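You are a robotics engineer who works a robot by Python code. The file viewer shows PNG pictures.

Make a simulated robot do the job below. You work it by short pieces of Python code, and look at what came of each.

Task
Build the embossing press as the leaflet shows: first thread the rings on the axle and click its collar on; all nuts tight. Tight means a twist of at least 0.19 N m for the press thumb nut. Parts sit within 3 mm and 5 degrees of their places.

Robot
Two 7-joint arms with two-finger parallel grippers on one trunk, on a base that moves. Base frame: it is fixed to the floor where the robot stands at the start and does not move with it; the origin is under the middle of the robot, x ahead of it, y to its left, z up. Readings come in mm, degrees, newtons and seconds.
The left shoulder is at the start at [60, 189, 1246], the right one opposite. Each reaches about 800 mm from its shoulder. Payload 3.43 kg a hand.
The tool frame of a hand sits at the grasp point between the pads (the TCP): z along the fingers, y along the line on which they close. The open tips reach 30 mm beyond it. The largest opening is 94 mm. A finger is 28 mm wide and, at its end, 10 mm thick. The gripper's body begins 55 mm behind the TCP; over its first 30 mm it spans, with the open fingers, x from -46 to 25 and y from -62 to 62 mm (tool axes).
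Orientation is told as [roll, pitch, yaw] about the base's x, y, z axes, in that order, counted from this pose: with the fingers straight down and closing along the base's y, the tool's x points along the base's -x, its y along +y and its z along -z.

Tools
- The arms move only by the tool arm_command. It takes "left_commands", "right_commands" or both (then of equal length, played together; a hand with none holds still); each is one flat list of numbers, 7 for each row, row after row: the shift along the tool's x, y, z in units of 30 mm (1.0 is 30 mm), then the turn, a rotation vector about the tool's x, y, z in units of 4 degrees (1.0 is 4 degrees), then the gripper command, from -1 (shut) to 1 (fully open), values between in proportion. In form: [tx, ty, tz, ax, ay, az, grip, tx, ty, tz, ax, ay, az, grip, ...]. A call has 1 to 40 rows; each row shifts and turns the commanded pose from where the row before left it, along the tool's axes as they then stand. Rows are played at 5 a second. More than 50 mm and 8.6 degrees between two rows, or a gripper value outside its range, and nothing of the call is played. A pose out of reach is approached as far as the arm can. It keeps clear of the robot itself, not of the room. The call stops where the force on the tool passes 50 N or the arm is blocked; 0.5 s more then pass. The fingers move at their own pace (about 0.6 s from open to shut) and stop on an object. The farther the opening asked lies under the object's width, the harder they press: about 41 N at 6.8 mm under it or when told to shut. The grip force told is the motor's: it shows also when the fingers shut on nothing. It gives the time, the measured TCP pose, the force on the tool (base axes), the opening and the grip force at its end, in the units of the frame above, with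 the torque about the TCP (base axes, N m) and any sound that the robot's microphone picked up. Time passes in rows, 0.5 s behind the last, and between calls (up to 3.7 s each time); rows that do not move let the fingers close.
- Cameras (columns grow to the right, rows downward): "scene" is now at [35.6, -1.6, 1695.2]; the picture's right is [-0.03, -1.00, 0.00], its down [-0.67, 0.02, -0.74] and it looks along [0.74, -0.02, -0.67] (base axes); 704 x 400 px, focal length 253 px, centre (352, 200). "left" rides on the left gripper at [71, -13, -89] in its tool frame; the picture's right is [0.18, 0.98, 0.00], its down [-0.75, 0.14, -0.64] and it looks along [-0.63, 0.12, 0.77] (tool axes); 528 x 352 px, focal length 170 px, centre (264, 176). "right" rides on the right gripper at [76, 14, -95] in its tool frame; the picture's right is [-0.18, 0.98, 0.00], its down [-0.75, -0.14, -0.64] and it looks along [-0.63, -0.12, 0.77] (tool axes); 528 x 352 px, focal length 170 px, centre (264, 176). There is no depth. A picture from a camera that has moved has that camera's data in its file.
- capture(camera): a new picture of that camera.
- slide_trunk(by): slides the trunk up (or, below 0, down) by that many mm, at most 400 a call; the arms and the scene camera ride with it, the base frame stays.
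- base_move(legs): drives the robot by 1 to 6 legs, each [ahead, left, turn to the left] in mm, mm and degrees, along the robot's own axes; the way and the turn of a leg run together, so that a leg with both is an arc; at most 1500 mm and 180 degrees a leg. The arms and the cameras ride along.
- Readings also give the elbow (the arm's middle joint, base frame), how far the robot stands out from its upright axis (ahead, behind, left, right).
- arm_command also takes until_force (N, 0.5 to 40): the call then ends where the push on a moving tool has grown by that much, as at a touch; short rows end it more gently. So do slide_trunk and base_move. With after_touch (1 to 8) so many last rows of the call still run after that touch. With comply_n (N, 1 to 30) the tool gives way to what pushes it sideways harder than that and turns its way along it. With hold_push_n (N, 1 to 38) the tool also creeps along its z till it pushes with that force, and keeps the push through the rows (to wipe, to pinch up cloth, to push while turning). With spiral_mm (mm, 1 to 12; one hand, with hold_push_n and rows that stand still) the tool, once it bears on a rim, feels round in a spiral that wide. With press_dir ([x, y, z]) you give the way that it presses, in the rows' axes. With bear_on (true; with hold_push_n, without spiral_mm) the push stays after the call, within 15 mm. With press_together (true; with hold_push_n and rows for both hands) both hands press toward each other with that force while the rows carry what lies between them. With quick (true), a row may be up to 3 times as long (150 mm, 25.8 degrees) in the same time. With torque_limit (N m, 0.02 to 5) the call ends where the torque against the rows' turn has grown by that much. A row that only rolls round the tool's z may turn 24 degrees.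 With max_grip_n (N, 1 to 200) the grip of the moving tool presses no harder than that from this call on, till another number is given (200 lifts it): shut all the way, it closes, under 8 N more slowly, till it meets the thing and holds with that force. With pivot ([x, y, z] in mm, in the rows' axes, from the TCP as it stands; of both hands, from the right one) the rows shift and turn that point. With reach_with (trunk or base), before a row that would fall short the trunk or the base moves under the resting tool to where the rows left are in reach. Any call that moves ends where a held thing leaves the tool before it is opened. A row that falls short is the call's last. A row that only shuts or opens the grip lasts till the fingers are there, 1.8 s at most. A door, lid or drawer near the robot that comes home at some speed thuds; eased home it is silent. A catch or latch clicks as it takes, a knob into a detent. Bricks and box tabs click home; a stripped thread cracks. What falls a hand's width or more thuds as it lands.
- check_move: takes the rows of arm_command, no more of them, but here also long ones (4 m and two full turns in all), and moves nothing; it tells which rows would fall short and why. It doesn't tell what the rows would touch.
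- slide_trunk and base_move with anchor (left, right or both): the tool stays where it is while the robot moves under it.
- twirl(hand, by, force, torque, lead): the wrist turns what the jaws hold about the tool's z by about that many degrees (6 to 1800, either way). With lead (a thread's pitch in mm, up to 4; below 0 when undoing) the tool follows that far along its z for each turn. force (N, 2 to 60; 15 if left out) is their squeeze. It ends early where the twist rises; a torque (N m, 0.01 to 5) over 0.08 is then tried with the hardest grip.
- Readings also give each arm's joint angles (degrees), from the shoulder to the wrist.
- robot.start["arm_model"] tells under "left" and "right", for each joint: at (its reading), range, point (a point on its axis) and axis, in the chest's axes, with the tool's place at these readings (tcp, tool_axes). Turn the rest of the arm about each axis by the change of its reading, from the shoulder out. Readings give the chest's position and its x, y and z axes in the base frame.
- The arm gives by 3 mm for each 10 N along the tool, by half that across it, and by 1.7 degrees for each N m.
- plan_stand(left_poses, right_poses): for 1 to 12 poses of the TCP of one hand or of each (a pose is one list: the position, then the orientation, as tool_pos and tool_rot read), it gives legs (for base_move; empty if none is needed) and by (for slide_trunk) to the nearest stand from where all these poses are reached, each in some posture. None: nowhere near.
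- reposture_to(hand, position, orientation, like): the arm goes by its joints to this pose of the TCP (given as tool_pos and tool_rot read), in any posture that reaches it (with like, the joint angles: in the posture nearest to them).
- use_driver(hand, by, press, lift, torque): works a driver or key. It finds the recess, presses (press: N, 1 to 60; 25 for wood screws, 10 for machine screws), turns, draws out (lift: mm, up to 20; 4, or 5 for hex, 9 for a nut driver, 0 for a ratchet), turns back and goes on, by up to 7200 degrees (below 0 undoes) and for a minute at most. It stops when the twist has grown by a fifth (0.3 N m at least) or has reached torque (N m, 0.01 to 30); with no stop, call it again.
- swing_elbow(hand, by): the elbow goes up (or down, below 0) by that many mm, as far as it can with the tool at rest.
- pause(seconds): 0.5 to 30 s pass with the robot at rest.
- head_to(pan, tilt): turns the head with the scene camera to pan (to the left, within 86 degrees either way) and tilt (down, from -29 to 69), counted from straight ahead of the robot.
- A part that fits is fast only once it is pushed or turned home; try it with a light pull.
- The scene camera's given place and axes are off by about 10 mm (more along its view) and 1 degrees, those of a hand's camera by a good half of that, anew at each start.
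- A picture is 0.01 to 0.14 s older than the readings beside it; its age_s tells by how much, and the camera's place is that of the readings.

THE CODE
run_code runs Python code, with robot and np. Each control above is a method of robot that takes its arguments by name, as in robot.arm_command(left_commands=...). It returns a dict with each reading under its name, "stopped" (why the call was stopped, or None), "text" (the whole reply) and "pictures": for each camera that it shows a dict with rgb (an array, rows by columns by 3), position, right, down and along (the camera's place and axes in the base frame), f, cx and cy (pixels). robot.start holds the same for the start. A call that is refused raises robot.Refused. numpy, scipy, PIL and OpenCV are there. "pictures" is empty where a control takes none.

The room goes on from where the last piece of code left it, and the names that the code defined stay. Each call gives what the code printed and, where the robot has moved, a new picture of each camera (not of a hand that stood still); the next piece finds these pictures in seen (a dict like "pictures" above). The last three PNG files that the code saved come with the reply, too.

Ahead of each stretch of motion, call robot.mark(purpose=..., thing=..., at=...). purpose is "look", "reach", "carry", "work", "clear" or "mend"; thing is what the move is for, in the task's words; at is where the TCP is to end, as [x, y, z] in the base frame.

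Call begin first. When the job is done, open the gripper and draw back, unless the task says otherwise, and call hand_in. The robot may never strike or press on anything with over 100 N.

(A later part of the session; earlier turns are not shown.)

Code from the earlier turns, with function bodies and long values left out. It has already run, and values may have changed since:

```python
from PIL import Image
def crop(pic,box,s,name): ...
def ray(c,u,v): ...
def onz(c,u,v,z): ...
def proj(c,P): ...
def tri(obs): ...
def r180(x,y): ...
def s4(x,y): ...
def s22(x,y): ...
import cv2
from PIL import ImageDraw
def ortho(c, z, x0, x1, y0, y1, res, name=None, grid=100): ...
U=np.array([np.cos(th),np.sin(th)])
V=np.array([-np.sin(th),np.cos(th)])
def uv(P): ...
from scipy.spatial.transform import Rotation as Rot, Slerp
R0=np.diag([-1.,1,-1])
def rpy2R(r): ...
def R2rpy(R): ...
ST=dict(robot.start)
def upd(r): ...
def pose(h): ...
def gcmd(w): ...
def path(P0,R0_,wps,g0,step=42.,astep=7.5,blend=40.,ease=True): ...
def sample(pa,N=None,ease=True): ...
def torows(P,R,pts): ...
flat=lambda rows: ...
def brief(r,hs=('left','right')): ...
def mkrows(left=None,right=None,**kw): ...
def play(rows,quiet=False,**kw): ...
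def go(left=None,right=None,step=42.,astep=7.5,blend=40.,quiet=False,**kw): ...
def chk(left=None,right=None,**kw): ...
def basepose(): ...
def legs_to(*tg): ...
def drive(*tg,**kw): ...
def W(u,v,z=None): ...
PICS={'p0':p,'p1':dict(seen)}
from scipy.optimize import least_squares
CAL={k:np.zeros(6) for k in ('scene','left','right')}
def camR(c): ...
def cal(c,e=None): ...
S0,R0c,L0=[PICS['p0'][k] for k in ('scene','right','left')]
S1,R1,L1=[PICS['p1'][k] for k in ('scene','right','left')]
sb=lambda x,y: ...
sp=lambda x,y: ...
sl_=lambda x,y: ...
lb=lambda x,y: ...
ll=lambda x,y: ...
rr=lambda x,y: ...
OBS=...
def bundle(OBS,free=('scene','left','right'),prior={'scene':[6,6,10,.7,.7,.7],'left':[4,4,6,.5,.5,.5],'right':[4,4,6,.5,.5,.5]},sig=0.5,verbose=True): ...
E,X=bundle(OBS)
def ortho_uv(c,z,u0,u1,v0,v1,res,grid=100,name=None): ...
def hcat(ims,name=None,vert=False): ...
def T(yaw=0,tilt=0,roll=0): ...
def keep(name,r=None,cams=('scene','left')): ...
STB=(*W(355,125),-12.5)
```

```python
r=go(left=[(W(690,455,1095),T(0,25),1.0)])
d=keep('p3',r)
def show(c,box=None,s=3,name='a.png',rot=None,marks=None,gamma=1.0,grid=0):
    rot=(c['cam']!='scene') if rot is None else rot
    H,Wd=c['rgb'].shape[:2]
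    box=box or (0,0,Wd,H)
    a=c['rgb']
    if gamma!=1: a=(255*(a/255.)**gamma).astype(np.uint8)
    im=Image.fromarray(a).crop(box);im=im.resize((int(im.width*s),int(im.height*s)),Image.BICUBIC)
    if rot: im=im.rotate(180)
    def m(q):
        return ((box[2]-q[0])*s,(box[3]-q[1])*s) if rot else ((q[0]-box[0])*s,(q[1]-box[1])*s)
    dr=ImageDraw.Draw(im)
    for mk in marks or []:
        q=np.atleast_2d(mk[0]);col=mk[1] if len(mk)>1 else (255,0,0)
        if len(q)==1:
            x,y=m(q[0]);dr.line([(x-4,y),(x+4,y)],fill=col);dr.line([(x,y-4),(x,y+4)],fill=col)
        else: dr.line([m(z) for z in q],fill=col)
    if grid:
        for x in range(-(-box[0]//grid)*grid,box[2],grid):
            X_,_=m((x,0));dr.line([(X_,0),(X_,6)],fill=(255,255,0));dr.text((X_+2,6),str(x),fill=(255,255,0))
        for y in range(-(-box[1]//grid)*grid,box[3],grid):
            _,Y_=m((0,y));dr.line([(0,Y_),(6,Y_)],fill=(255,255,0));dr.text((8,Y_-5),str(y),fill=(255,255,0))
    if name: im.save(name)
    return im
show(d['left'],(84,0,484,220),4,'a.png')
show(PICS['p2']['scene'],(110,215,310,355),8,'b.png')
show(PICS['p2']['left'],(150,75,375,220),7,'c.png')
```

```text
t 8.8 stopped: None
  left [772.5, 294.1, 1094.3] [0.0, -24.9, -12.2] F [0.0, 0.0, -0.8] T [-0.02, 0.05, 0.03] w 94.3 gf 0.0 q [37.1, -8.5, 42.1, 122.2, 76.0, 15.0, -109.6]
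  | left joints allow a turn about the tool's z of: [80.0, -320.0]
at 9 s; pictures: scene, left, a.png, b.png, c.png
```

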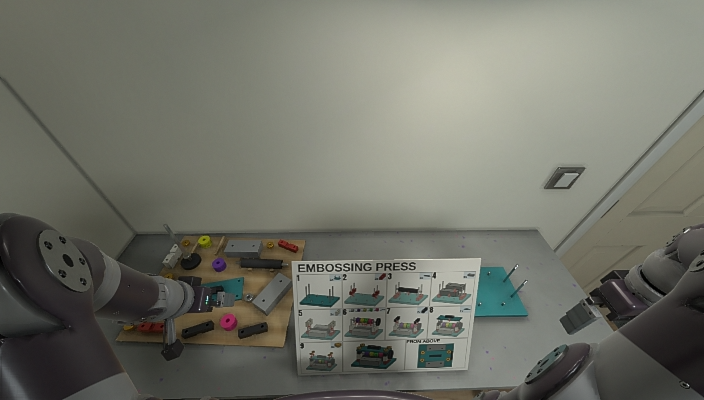

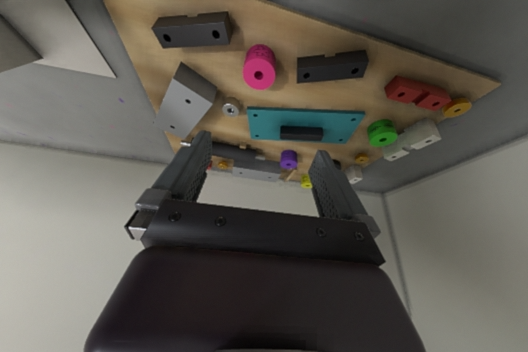

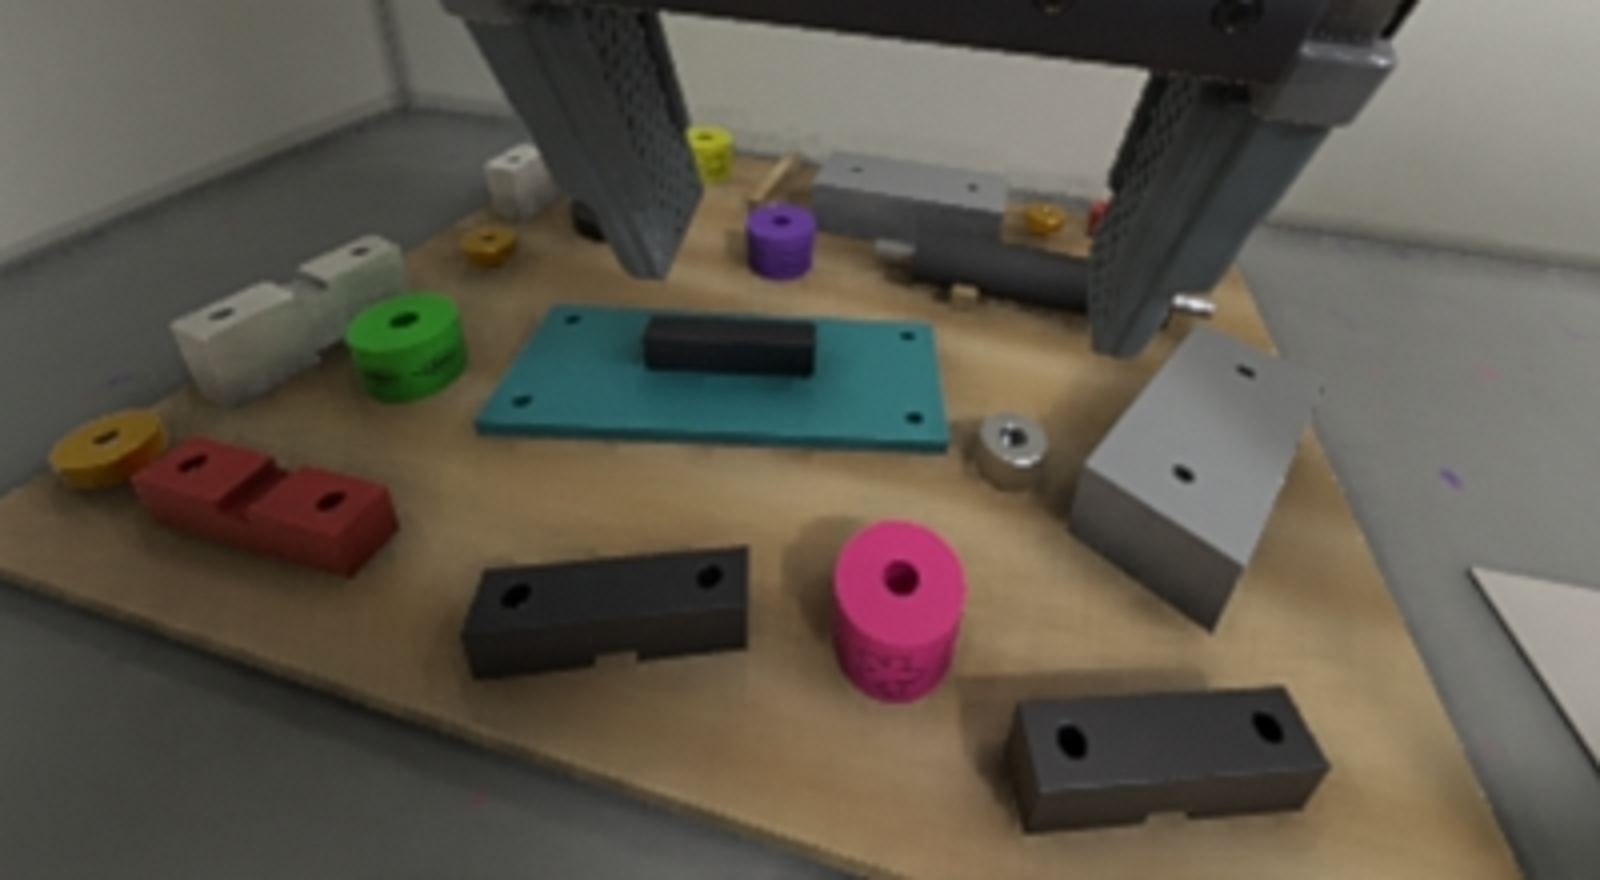

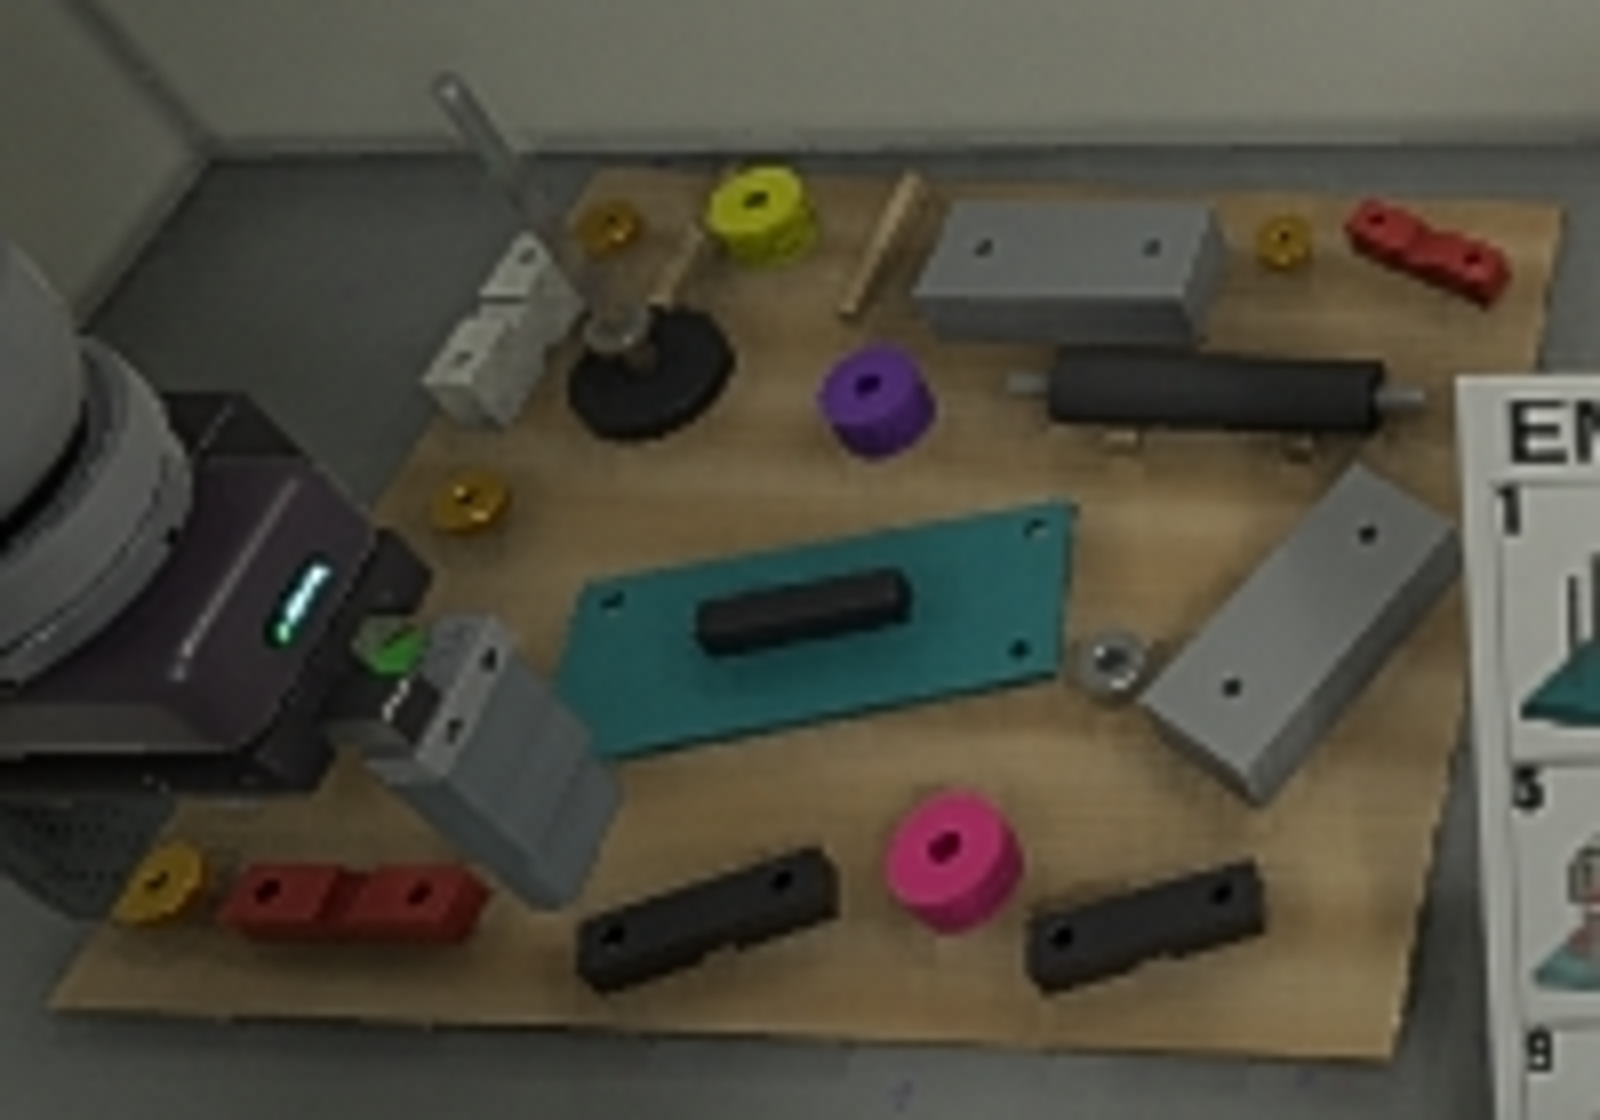

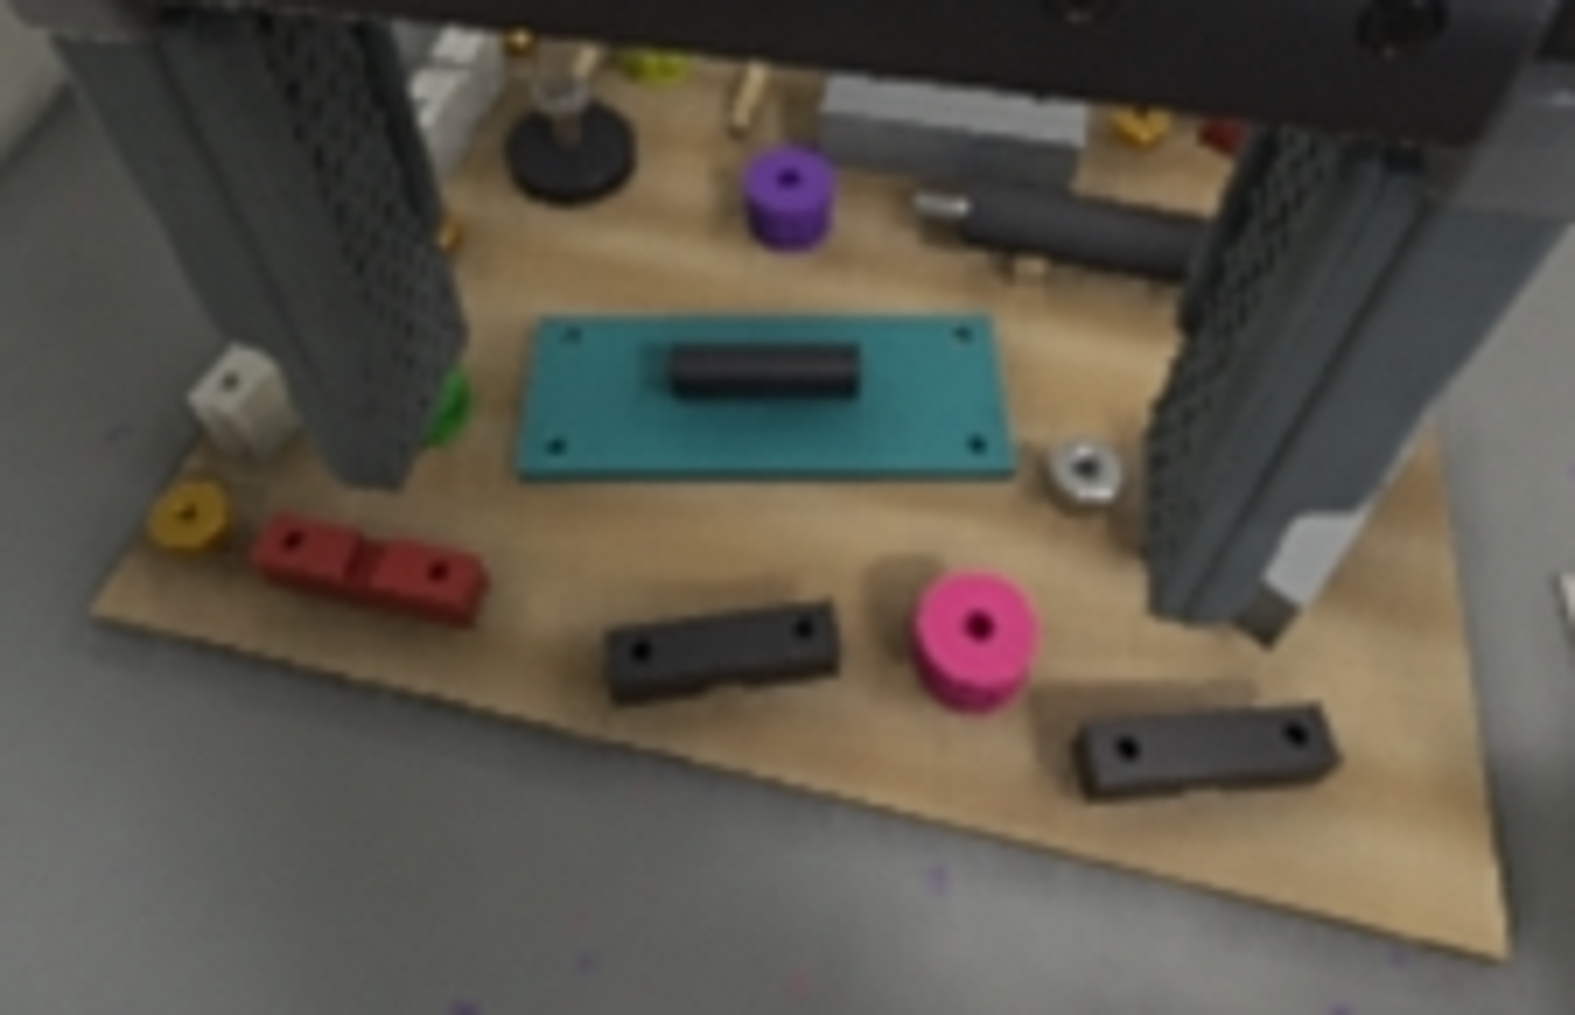

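```python
from scipy import ndimage as ndi
def gray(c): return c['rgb'].astype(float)@[0.3,0.59,0.11]
def blob(c,u,v,r=3.0,sign=-1,ch=None):
    """sub-pixel centre of a small dark (sign -1) or bright blob"""
    g=gray(c) if ch is None else c['rgb'].astype(float)@np.array(ch)
    for it in range(6):
        R_=int(np.ceil(r+3));x0=int(u)-R_;y0=int(v)-R_
        if x0<0 or y0<0: return u,v
        sub=g[y0:y0+2*R_+1,x0:x0+2*R_+1];yy,xx=np.mgrid[y0:y0+sub.shape[0],x0:x0+sub.shape[1]]+0.5
        dd=np.hypot(xx-u,yy-v);bg=np.median(sub[(dd>r)&(dd<r+1.5)])
        w=sign*(sub-bg)*(dd<=r);pk=w.max()
        w=np.clip(w,0,0.7*pk)-0.2*pk;w=np.clip(w,0,None)
        if w.sum()<=0: return u,v
        u,v=(w*xx).sum()/w.sum(),(w*yy).sum()/w.sum()
    return float(u),float(v)
S2,L2,R2=[PICS['p2'][k] for k in ('scene','left','right')];L3=PICS['p3']['left']
a3=lambda x,y:(484-x/4,220-y/4); b2=lambda x,y:(110+x/8,215+y/8); c2=lambda x,y:(375-x/7,220-y/7)
def B(c,q,r=2.5,**k): return (c,*blob(c,*q,r=r,**k))
O={
'cap1L':[B(L3,a3(1072,741),6),B(L2,c2(1128,747),3),B(L1,lb(1104,570)),B(S2,b2(1062,935)),B(S1,sb(769,877))],
'cap1R':[B(L3,a3(1267,727),6),B(L2,c2(1296,733),3),B(L1,lb(1271,560)),B(S2,b2(1220,892)),B(S1,sb(921,840))],
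'cap2L':[B(L3,a3(516,596),5),B(L2,c2(641,650),3),B(S2,b2(613,934))],
'cap2R':[B(L3,a3(709,576),5),B(L2,c2(804,628),3),B(L1,lb(812,470),2),B(S2,b2(783,879))],
'pink':[B(L3,a3(902,578),6.5),B(L2,c2(980,625),4),B(L1,lb(978,464),3.5),B(S2,b2(943,846),3.5),B(S1,sb(668,797),3.2)],
'red1L':[B(L3,a3(192,462),5),B(L2,c2(292,540)),B(L1,lb(322,396),2),B(S2,b2(267,889),2.3)],
'red1R':[B(L3,a3(331,501),5),B(L2,c2(437,570)),B(L1,lb(461,423),2),B(S2,b2(420,890),2.3)],
'plFL':[B(L3,a3(520,401),3.5),B(L2,c2(555,445))],
'plFR':[B(L3,a3(913,417),3.5),B(L2,c2(978,443)),B(L1,lb(1024,320),2.2),B(S2,b2(1019,650),2.2),B(S1,sb(764,631),2.2)],
'plBL':[B(L3,a3(572,319),3),B(L2,c2(571,334),2),B(S2,b2(611,601),2.2),B(S1,sb(383,589),2.2)],
'plBR':[B(L3,a3(907,336),3),B(L2,c2(962,333),2),B(L1,lb(1032,222),1.8),B(S2,b2(1034,527),2.2),B(S1,sb(787,526),2.2)],
'g2F':[B(L3,a3(1183,473),4.5),B(L1,lb(1270,368)),B(S2,b2(1232,687)),B(S1,sb(948,659))],
'g2B':[B(L3,a3(1246,371),3.5),B(L1,lb(1397,256)),B(S2,b2(1368,533))],
'g1L':[B(L3,a3(856,169),2),B(S2,b2(984,247)),B(S1,sb(756,271))],
'g1R':[B(L3,a3(972,187),2),B(S2,b2(1152,246)),B(S1,sb(911,273))],
'purple':[B(L3,a3(781,220),3,ch=[.3,.3,.4]),B(L2,c2(790,178),3,ch=[.3,.3,.4]),B(S2,b2(868,383),3,ch=[.3,.3,.4]),B(S1,sb(636,395),3,ch=[.3,.3,.4])],
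'yellow':[B(L3,a3(705,137),2),B(S2,b2(756,199)),B(S1,sb(547,231))],
'green':[B(L3,a3(403,319),4.5),B(S0,s4(376,282),2)],
'w1F':[B(L3,a3(222,314),4),B(L2,c2(231,380),2.2),B(L1,lb(271,249),2)],
'w2F':[B(L3,a3(512,159),2),B(S2,b2(461,358),2),B(S1,sb(256,368),2)],
'nut1':[B(L3,a3(106,437),4),B(L2,c2(186,513),2),B(L1,lb(226,376),2),B(S2,b2(158,880),2)],
'nut2':[B(L3,a3(488,238),2),B(S2,b2(467,496),2),B(S1,sb(255,495),2)],
'collar':[(L3,*a3(1013,434)),(L2,*c2(1086,467)),(S2,*b2(1110,659)),(L1,*lb(1121,338))],
'boardFL':[(L3,501.5,83.5),(L2,*c2(90,612)),(S2,*b2(48,1008)),(L1,*lb(128,468)),(S0,*s4(265,352))],
'boardFR':[(L2,*c2(1508,958)),(S2,*b2(1392,1055)),(S1,*sb(1075,992)),(L1,*lb(1457,765))],
'axleTop':[(S0,*s4(418,86)),(R0c,*r180(184,173)),(S1,*sb(213,95)),(S2,*b2(447,83))],
'corner':[(S0,*s4(322,147)),(R0c,*r180(200,288)),(S1,*sb(48,200)),(S2,*b2(215,158)),(L3,*a3(408,108))],
}
for k in ('leafBL','leafTL','leafTR','leafBR','baseFR','baseBR','rodFRfoot','wheel2','wheel1','chairC','nutTL','nutBL','tabFR','tabFL'): O[k]=OBS[k]
def bundle2(O,cams=('scene','left','right'),sig=0.3,extra=False,verbose=True,pn=(0.6,0.12)):
    names=[n for n in O if len(O[n])>1]
    pics=[];idx={}
    for n in names:
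        for o in O[n]:
            if id(o[0]) not in idx: idx[id(o[0])]=len(pics);pics.append(o[0])
    prior={'scene':[7,7,20,.8,.8,.8,0.01 if extra else 1e-5],'left':[4,4,10,.5,.5,.5,0.01 if extra else 1e-5],'right':[4,4,10,.5,.5,.5,0.01 if extra else 1e-5]}
    X0=np.array([tri([(cal(o[0]),o[1],o[2]) for o in O[n]])[0] for n in names])
    ci=np.array([idx[id(o[0])] for n in names for o in O[n]]);pi=np.array([i for i,n in enumerate(names) for o in O[n]])
    q=np.array([o[1:3] for n in names for o in O[n]],float);sg=np.array([(o[3] if len(o)>3 else sig) for n in names for o in O[n]])
    Rs=np.array([camR(c) for c in pics]);Ps=np.array([c['position'] for c in pics],float);fs=np.array([c['f'] for c in pics]);cs=np.array([[c['cx'],c['cy']] for c in pics]);kk=np.array([cams.index(c['cam']) for c in pics])
    nc=7*len(cams);npic=6*len(pics);pr=np.concatenate([prior[k] for k in cams]);pp=np.tile([pn[0]]*3+[pn[1]]*3,len(pics))
    def geo(x):
        E=x[:nc].reshape(-1,7)[kk];D=x[nc:nc+npic].reshape(-1,6)
        RR=Rs@Rot.from_rotvec(np.radians(E[:,3:6]+D[:,3:])).as_matrix();PP=Ps+np.einsum('nij,nj->ni',Rs,E[:,:3]+D[:,:3]);return RR,PP,fs*(1+E[:,6])
    def rp(x):
        RR,PP,ff=geo(x);X=x[nc+npic:].reshape(-1,3)
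        d=np.einsum('nji,nj->ni',RR[ci],X[pi]-PP[ci]);return cs[ci]+ff[ci,None]*d[:,:2]/d[:,2:]-q
    def f(x):
        e=(rp(x)/sg[:,None]).ravel();e=np.sign(e)*np.sqrt(8*(np.sqrt(1+e*e/4)-1))
        return np.concatenate([e,x[:nc]/pr,x[nc:nc+npic]/pp])
    x0=np.concatenate([np.concatenate([np.pad(CAL[k],(0,7-len(CAL[k]))) for k in cams]),np.zeros(npic),X0.ravel()])
    s=least_squares(f,x0,x_scale='jac');sd=np.sqrt(np.diag(np.linalg.inv(s.jac.T@s.jac)))
    E={k:s.x[7*i:7*i+7] for i,k in enumerate(cams)};X=dict(zip(names,s.x[nc+npic:].reshape(-1,3)));e=rp(s.x)
    for i,k in enumerate(cams): print(k,np.round(E[k],3).tolist(),'sd',np.round(sd[7*i:7*i+7],3).tolist())
    print('cost',s.cost,'rms',e.std())
    if verbose:
        for i,n in enumerate(names): print(n,uv(X[n]),'sd',sd[nc+npic+3*i:nc+npic+3*i+3],np.round(e[pi==i],1).tolist())
    for c,dd in zip(pics,s.x[nc:nc+npic].reshape(-1,6)): c['dfit']=dd
    return E,X
E,X=bundle2(O,extra=True,verbose=False)
E,X=bundle2(O)
```

```text
scene [-6.435, 1.601, 31.792, -0.461, 0.7, -0.793, -0.004] sd [3.223, 2.955, 3.488, 0.208, 0.172, 0.158, 0.004]
left [-1.129, 3.37, -17.173, -0.294, -0.218, 0.142, -0.003] sd [3.17, 2.16, 2.775, 0.202, 0.156, 0.164, 0.004]
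right [1.7, 0.727, -10.47, -0.349, -0.095, -0.003, 0.008] sd [2.641, 2.508, 3.679, 0.207, 0.192, 0.165, 0.005]
cost 50.92111915259321 rms 0.16998705525739027
scene [-4.624, 1.84, 29.823, -0.508, 0.578, -0.778, -0.0] sd [3.111, 2.703, 2.828, 0.197, 0.162, 0.156, 0.0]
left [-2.259, 2.774, -18.595, -0.27, -0.106, 0.162, -0.0] sd [3.108, 1.911, 2.512, 0.189, 0.139, 0.16, 0.0]
right [2.288, -0.224, -6.0, -0.395, -0.083, -0.002, 0.0] sd [2.596, 2.334, 3.067, 0.197, 0.191, 0.164, 0.0]
cost 54.31365716904645 rms 0.18123592433881314
cap1L [669.3 392.6 970.3] sd [2.6 3.2 2.5] [[0.0, 0.0], [-0.1, -0.0], [0.1, -0.1], [0.0, -0.1], [-0.0, 0.1]]
cap1R [682.5 344.5 969.7] sd [2.6 3.1 2.5] [[0.0, -0.0], [-0.1, 0.0], [0.1, -0.0], [-0.0, -0.1], [0.0, 0.0]]
cap2L [672.2 536.5 971.7] sd [2.8 3.5 3.1] [[0.0, -0.0], [-0.0, -0.0], [0.0, -0.1]]
cap2R [688.6 489.9 970.5] sd [2.8 3.3 2.9] [[0.0, -0.0], [-0.0, -0.0], [-0.1, 0.1], [0.0, -0.0]]
pink [696.4 437.5 975.7] sd [2.7 3.2 2.6] [[0.1, 0.1], [-0.0, -0.0], [-0.1, -0.0], [0.1, 0.0], [-0.0, 0.1]]
red1L [688.6 656.1 970.9] sd [2.7 3.8 3. ] [[0.0, 0.0], [-0.0, -0.1], [-0.0, -0.1], [-0.1, -0.1]]
red1R [686.8 606.7 970.3] sd [2.8 3.7 3. ] [[-0.1, 0.0], [0.1, -0.0], [-0.1, 0.0], [-0.1, 0.1]]
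plFL [745.  587.4 959.5] sd [3.2 3.7 3.4] [[-0.0, 0.0], [0.0, -0.0]]
plFR [774.2 441.7 958. ] sd [2.8 3.3 2.6] [[-0.0, 0.1], [0.1, 0.2], [-0.1, -0.2], [0.0, -0.0], [-0.0, 0.2]]
plBL [794.5 597.1 959. ] sd [3.1 3.6 3. ] [[-0.2, 0.1], [0.3, -0.1], [-0.1, 0.2], [0.0, -0.1]]
plBR [822.9 450.9 958.5] sd [2.9 3.3 2.6] [[-0.1, 0.1], [0.2, 0.0], [0.0, -0.1], [0.1, 0.2], [0.0, -0.1]]
g2F [746.7 353.  981.9] sd [2.6 3.1 2.4] [[0.0, 0.0], [-0.1, -0.1], [0.0, -0.0], [-0.1, -0.0]]
g2B [805.  316.4 982.4] sd [2.7 3.1 2.5] [[-0.1, -0.0], [0.2, -0.1], [-0.0, -0.2]]
g1L [938.  499.2 983.2] sd [3.2 3.5 2.8] [[-0.1, -0.0], [-0.1, -0.1], [-0.0, 0.1]]
g1R [936.3 429.9 982.9] sd [3.1 3.3 2.7] [[0.0, 0.1], [-0.2, 0.2], [0.3, -0.1]]
purple [875.9 527.1 976.8] sd [3.  3.5 2.8] [[0.1, -0.0], [-0.1, 0.0], [-0.0, 0.0], [0.0, -0.0]]
yellow [969.5 608.1 976.7] sd [3.6 3.8 3.1] [[-0.1, -0.1], [-0.1, 0.0], [-0.0, -0.1]]
green [762.3 648.8 972. ] sd [8.7 6.8 7. ] [[-0.0, 0.0], [-0.0, 0.0]]
w1F [730.3 689.  994.4] sd [2.9 4.  3.1] [[0.2, -0.4], [-0.4, 0.4], [0.1, 0.6]]
w2F [885.2 685.5 984.9] sd [3.5 4.  3.1] [[0.0, 0.0], [0.1, -0.1], [-0.1, 0.1]]
nut1 [694.  697.5 965.8] sd [2.8 4.  3.1] [[0.1, 0.0], [0.1, 0.0], [-0.1, -0.2], [0.1, -0.1]]
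nut2 [834.9 667.1 965.4] sd [3.5 4.  3.3] [[0.0, -0.0], [0.1, 0.1], [-0.1, -0.1]]
collar [765.9 405.2 966.6] sd [2.8 3.2 2.6] [[0.0, -0.2], [-0.0, 0.1], [-0.2, -0.0], [-0.2, 0.3]]
boardFL [661.5 721.  950. ] sd [2.8 4.  3. ] [[-0.0, 0.2], [0.0, -0.3], [0.1, -0.1], [0.0, -0.4], [-0.3, -0.2]]
boardFR [639.2 284.6 945.7] sd [2.8 3.  2.7] [[0.0, -0.1], [0.1, 0.4], [0.1, -0.3], [0.1, 0.3]]
axleTop [ 899.4  630.4 1130.6] sd [3.5 3.9 3. ] [[-0.3, -0.1], [-0.4, 0.4], [0.2, 0.2], [-0.3, 0.1]]
corner [1024.8  885.7  941.6] sd [4.5 4.9 3.8] [[0.1, -0.2], [0.1, -0.2], [0.1, -0.2], [0.2, 0.0], [0.3, -0.0]]
leafBL [574.6 239.5 948.2] sd [2.8 3.  2.9] [[-0.1, 0.6], [-0.1, 0.0], [-0.2, 0.3]]
leafTL [ 728.9  241.9 1200.1] sd [4.2 3.2 3.9] [[-0.1, -0.1], [0.1, 0.0]]
leafTR [ 727.4 -176.1 1202.8] sd [2.8 2.6 2.5] [[0.3, 0.1], [-0.4, 0.3], [-0.0, 0.2]]
leafBR [ 578.9 -177.5  946.3] sd [2.9 2.7 3.1] [[0.0, -0.3], [-0.0, -0.2]]
baseFR [ 709.  -400.   947.1] sd [3.2 2.8 3.5] [[0.1, 0.2], [0.5, 0.2], [0.3, -0.1], [0.0, -0.1]]
baseBR [ 863.1 -400.3  952.2] sd [3.8 3.  3.6] [[-0.0, 0.0], [-0.0, 0.0]]
rodFRfoot [ 761.3 -375.3  954.9] sd [3.5 2.8 3.5] [[0.1, -0.2], [0.0, -0.2]]
wheel2 [656.3 215.5   5.2] sd [5.9 4.4 9. ] [[0.1, -0.5], [-0.0, 0.1], [-0.3, -0.4], [-0.2, 0.4], [-1.0, 1.0]]
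wheel1 [409.4 410.6  18.5] sd [ 5.7  5.  11.5] [[-0.1, -0.1], [-0.2, -0.3], [-0.0, 0.2]]
chairC [354.1 443.6 442.9] sd [4.1 4.  5.3] [[0.1, 0.0], [0.0, -0.0], [0.4, 0.2], [-0.3, -0.0]]
nutTL [604.8 -61.5 993.6] sd [2.7 2.7 2.7] [[0.0, -0.2], [0.0, -0.0], [0.0, -0.1]]
nutBL [594.2 -61.7 974.5] sd [2.8 2.7 2.7] [[0.2, -0.3], [0.0, -0.1], [0.1, -0.1]]
tabFR [ 543.2 -626.4  937.9] sd [3.3 3.2 4.8] [[-0.0, -0.1], [0.1, 0.1]]
tabFL [529.7 866.5 949.3] sd [3.8 5.3 3.7] [[0.2, 0.4], [0.1, 0.2]]
at 9 s; pictures: none, as the robot has not moved
```

```python
CAL.update(E)
def toolcam(c):
    P,R=c['tcp'];cc=cal(c);d=dict(cc);d['position']=R.T@(cc['position']-P)
    for k in ('right','down','along'): d[k]=R.T@cc[k]
    return d
tc=toolcam(L3);print({k:np.round(tc[k],3).tolist() for k in ('position','right','down','along')})
mk=[]
for s_ in (1,-1):
    y=47.15*s_
    mk.append((proj(tc,np.array([[14,y,-20],[14,y,30],[-14,y,30],[-14,y,-20]])),(255,0,0)))
    mk.append((proj(tc,np.array([[14,y,30],[14,y+10*s_,30],[14,y+10*s_,0]])),(0,255,0)))
mk.append((proj(tc,np.array([[25,-62,-85],[25,-62,-55],[25,62,-55],[25,62,-85]])),(0,255,255)))
show(L0 if 0 else L3,(110,120,400,280),5.5,'a.png',marks=mk,gamma=0.7)
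show(PICS['p3']['scene'],(130,265,260,375),10,'b.png',gamma=0.7)
hcat([show(L0,(300,140,380,230),10,None,gamma=0.7,grid=10),show(L0,(140,120,220,210),10,None,gamma=0.7,grid=10)],'c.png')
```

```text
{'position': [81.226, -18.089, -104.477], 'right': [0.178, 0.984, -0.0], 'down': [-0.752, 0.136, -0.645], 'along': [-0.635, 0.115, 0.764]}
at 9 s; pictures: a.png, b.png, c.png
```

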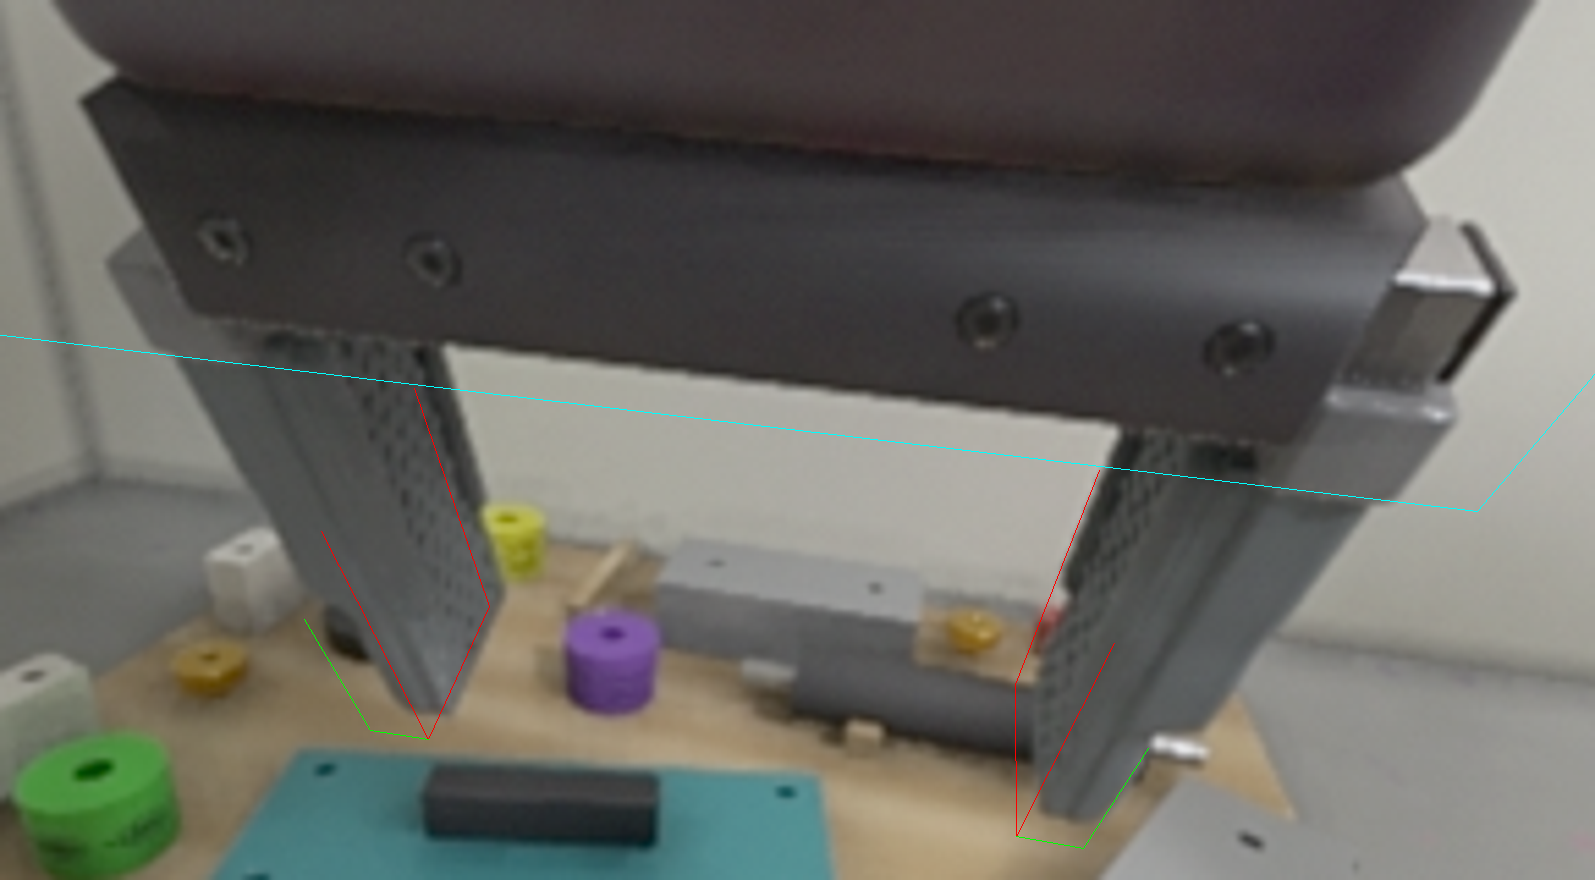

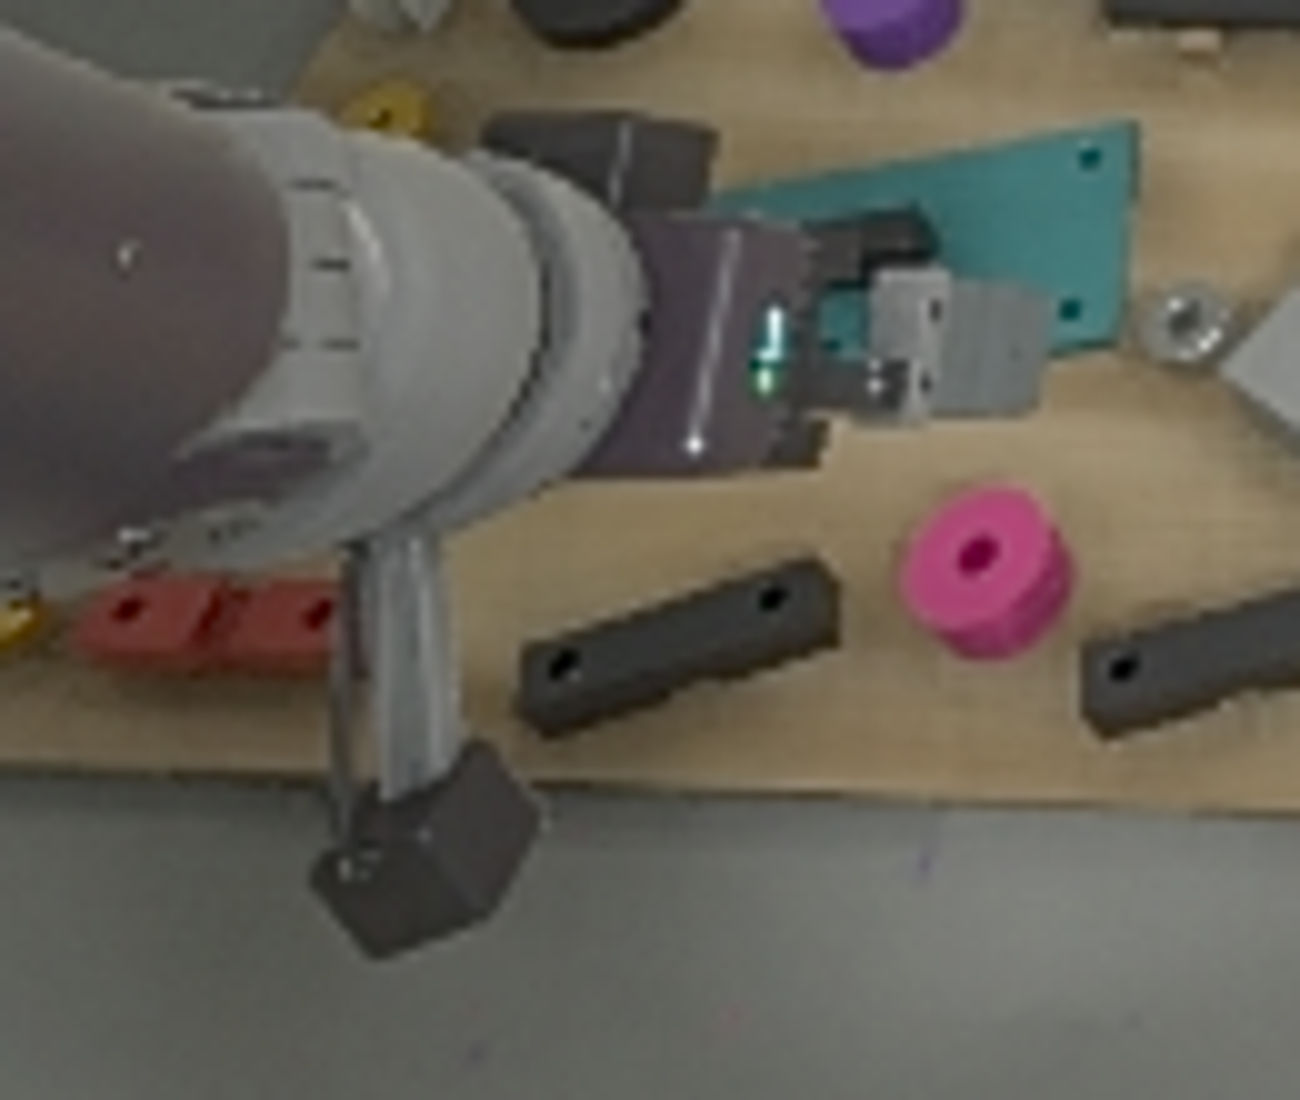

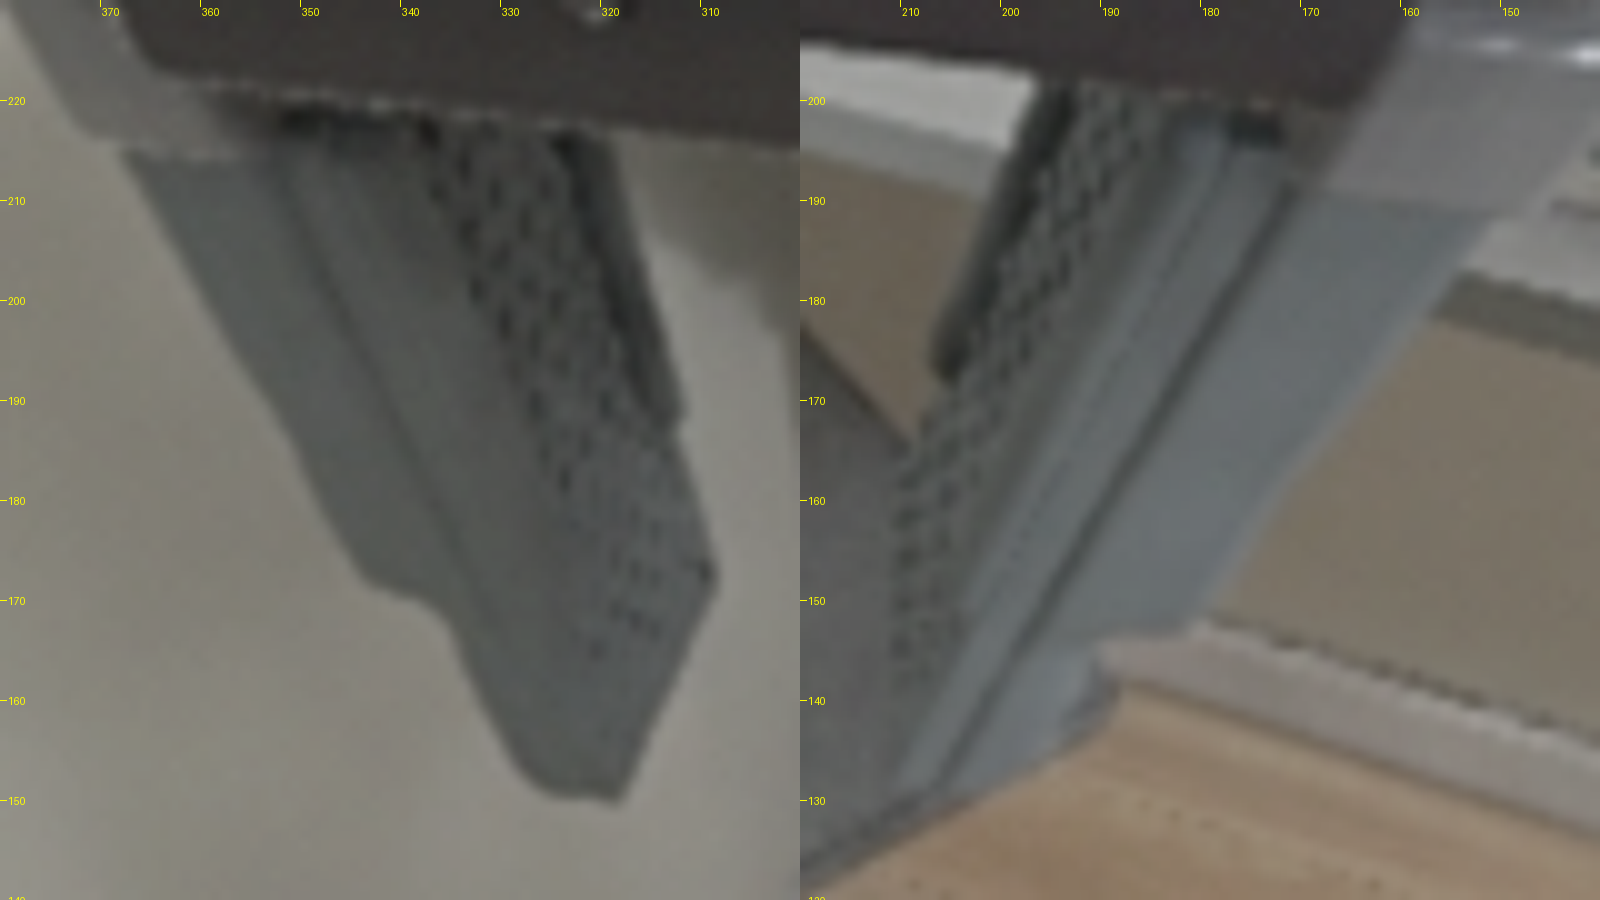

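```python
def nomtool(c):
    P,R=c['tcp'];return R.T@(np.array(c['position'])-P),R.T@camR(c)
print(nomtool(L3),nomtool(L2))
NT=nomtool(L3)
g_=lambda x,y:(400-x/5.5,280-y/5.5)
scr=[blob(L3,*g_(*q),r=3) for q in [(224,240),(432,261),(987,319),(1239,346)]];print(scr,[g_(*q) for q in [(224,240),(432,261),(987,319),(1239,346)]])
hcat([show(c,(300,140,340,185),12,None,gamma=0.7,grid=5) for c in (L1,L2,L3)],'a.png')
hcat([show(c,(185,120,225,170),12,None,gamma=0.7,grid=5) for c in (L1,L2,L3)],'b.png')
```

```text
(array([ 72. , -14.1, -88.4]), array([[ 0.2, -0.8, -0.6],
       [ 1. ,  0.1,  0.1],
       [-0. , -0.6,  0.8]])) (array([ 70.9, -14.4, -87.9]), array([[ 0.2, -0.8, -0.6],
       [ 1. ,  0.1,  0.1],
       [ 0. , -0.6,  0.8]]))
[(359.26531231049125, 236.41267434808975), (321.42233492188893, 232.26042967455848), (220.48562962962964, 221.17696969696973), (174.60473815461344, 216.7281795511222)] [(359.27272727272725, 236.36363636363637), (321.45454545454544, 232.54545454545456), (220.54545454545453, 222.0), (174.72727272727272, 217.0909090909091)]
at 9 s; pictures: a.png, b.png
```

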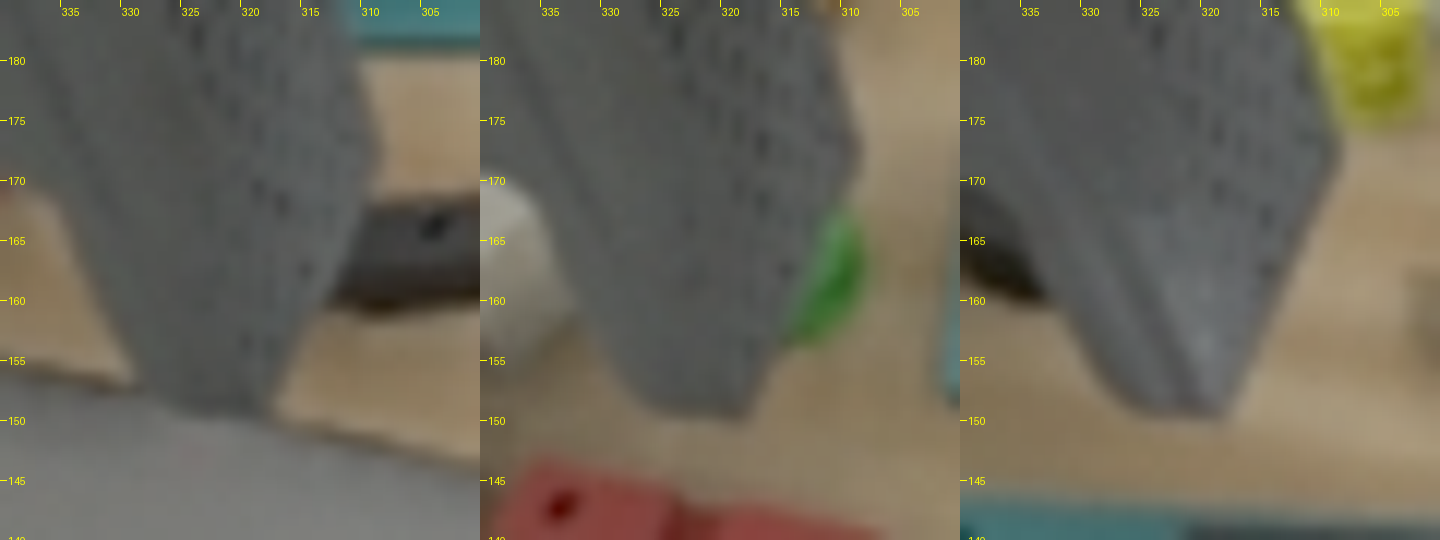

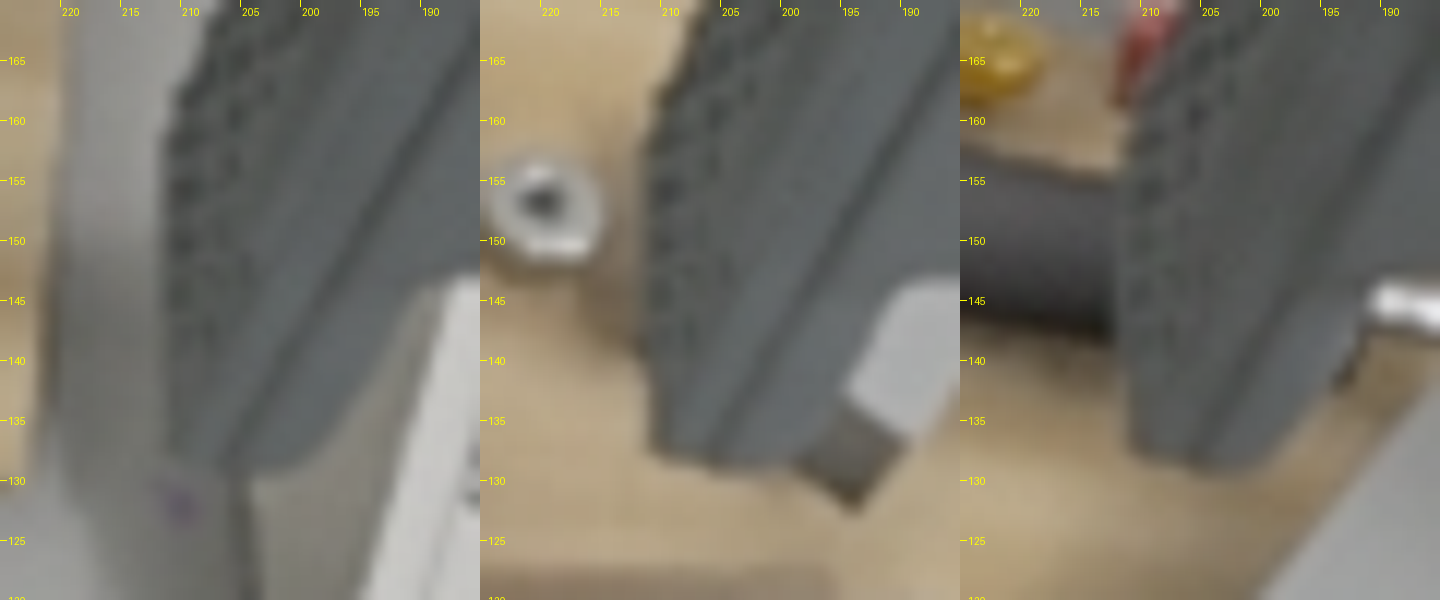

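```python
np.set_printoptions(precision=2,suppress=True,linewidth=170)
L0['tcp']=(np.array(robot.start['left_tool_pos']),rpy2R(robot.start['left_tool_rot']))
L1['tcp']=(np.array([601.6,240.8,1208.6]),rpy2R([0,0.1,-12.6]))
NTs=[nomtool(c) for c in (L0,L1,L2,L3)]
for a,b in NTs: print(a,np.degrees(Rot.from_matrix(NTs[0][1].T@b).as_rotvec()))
NP0=np.mean([a for a,b in NTs],0);NR0=Rot.from_matrix([b for a,b in NTs]).mean().as_matrix();print(NP0,np.round(NR0.T,4).tolist())
for pn in [(0.6,0.12),(0.3,0.06),(0.05,0.01)]:
    E,X=bundle2(O,verbose=False,pn=pn,sig=0.15);print([c['dfit'] for c in (L1,L2,L3)])
```

```text
[ 71.3  -13.45 -88.32] [0. 0. 0.]
[ 71.28 -15.08 -87.88] [0.02 0.15 0.06]
[ 70.92 -14.41 -87.88] [-0.02  0.13  0.03]
[ 72.   -14.09 -88.43] [-0.02  0.01  0.25]
[ 71.37 -14.26 -88.13] [[0.1843, 0.9829, 0.0009], [-0.754, 0.1419, -0.6414], [-0.6305, 0.1175, 0.7672]]
scene [-6.056, 1.103, 30.057, -0.499, 0.6, -0.893, -0.0] sd [2.716, 2.308, 2.355, 0.165, 0.131, 0.136, 0.0]
left [-2.404, 3.474, -18.713, -0.238, -0.093, 0.09, -0.0] sd [2.933, 1.662, 2.186, 0.159, 0.116, 0.134, 0.0]
right [3.657, 1.329, -6.577, -0.42, -0.12, -0.091, 0.0] sd [2.325, 2.029, 2.602, 0.165, 0.154, 0.144, 0.0]
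cost 154.11465983702448 rms 0.1750960554054836
[array([-0.39,  0.13,  0.52, -0.03,  0.02, -0.03]), array([-0.17, -0.26, -0.39,  0.07, -0.05, -0.06]), array([ 0.25, -0.02, -0.26,  0.02,  0.1 , -0.  ])]
scene [-5.201, 2.462, 29.114, -0.413, 0.642, -0.783, -0.0] sd [2.521, 1.871, 1.615, 0.122, 0.092, 0.093, 0.0]
left [-2.595, 3.262, -18.777, -0.317, -0.159, 0.167, -0.0] sd [2.733, 1.204, 1.406, 0.117, 0.076, 0.094, 0.0]
right [2.452, 0.271, -6.905, -0.426, -0.122, 0.009, 0.0] sd [2.082, 1.625, 1.799, 0.12, 0.114, 0.098, 0.0]
cost 167.3864055866235 rms 0.1940102373750364
[array([-0.13,  0.1 ,  0.24, -0.02, -0.01, -0.01]), array([-0.15, -0.16, -0.25,  0.05, -0.04, -0.02]), array([ 0.19,  0.  , -0.03, -0.  ,  0.06,  0.  ])]
scene [-4.993, 4.18, 26.458, -0.42, 0.805, -0.646, -0.0] sd [2.168, 0.953, 0.833, 0.059, 0.048, 0.048, 0.0]
left [-2.497, 1.815, -19.363, -0.307, -0.326, 0.286, -0.0] sd [2.139, 0.646, 0.603, 0.063, 0.035, 0.05, 0.0]
right [-0.63, -2.064, -8.004, -0.311, -0.119, 0.153, 0.0] sd [1.586, 0.931, 0.927, 0.068, 0.072, 0.053, 0.0]
cost 188.52199167828354 rms 0.22424624488241485
[array([ 0.  ,  0.02,  0.01, -0.  ,  0.  ,  0.  ]), array([-0.03, -0.02, -0.01,  0.01, -0.01,  0.  ]), array([ 0.02,  0.  ,  0.  , -0.  ,  0.01, -0.  ])]
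at 9 s; pictures: none, as the robot has not moved
```

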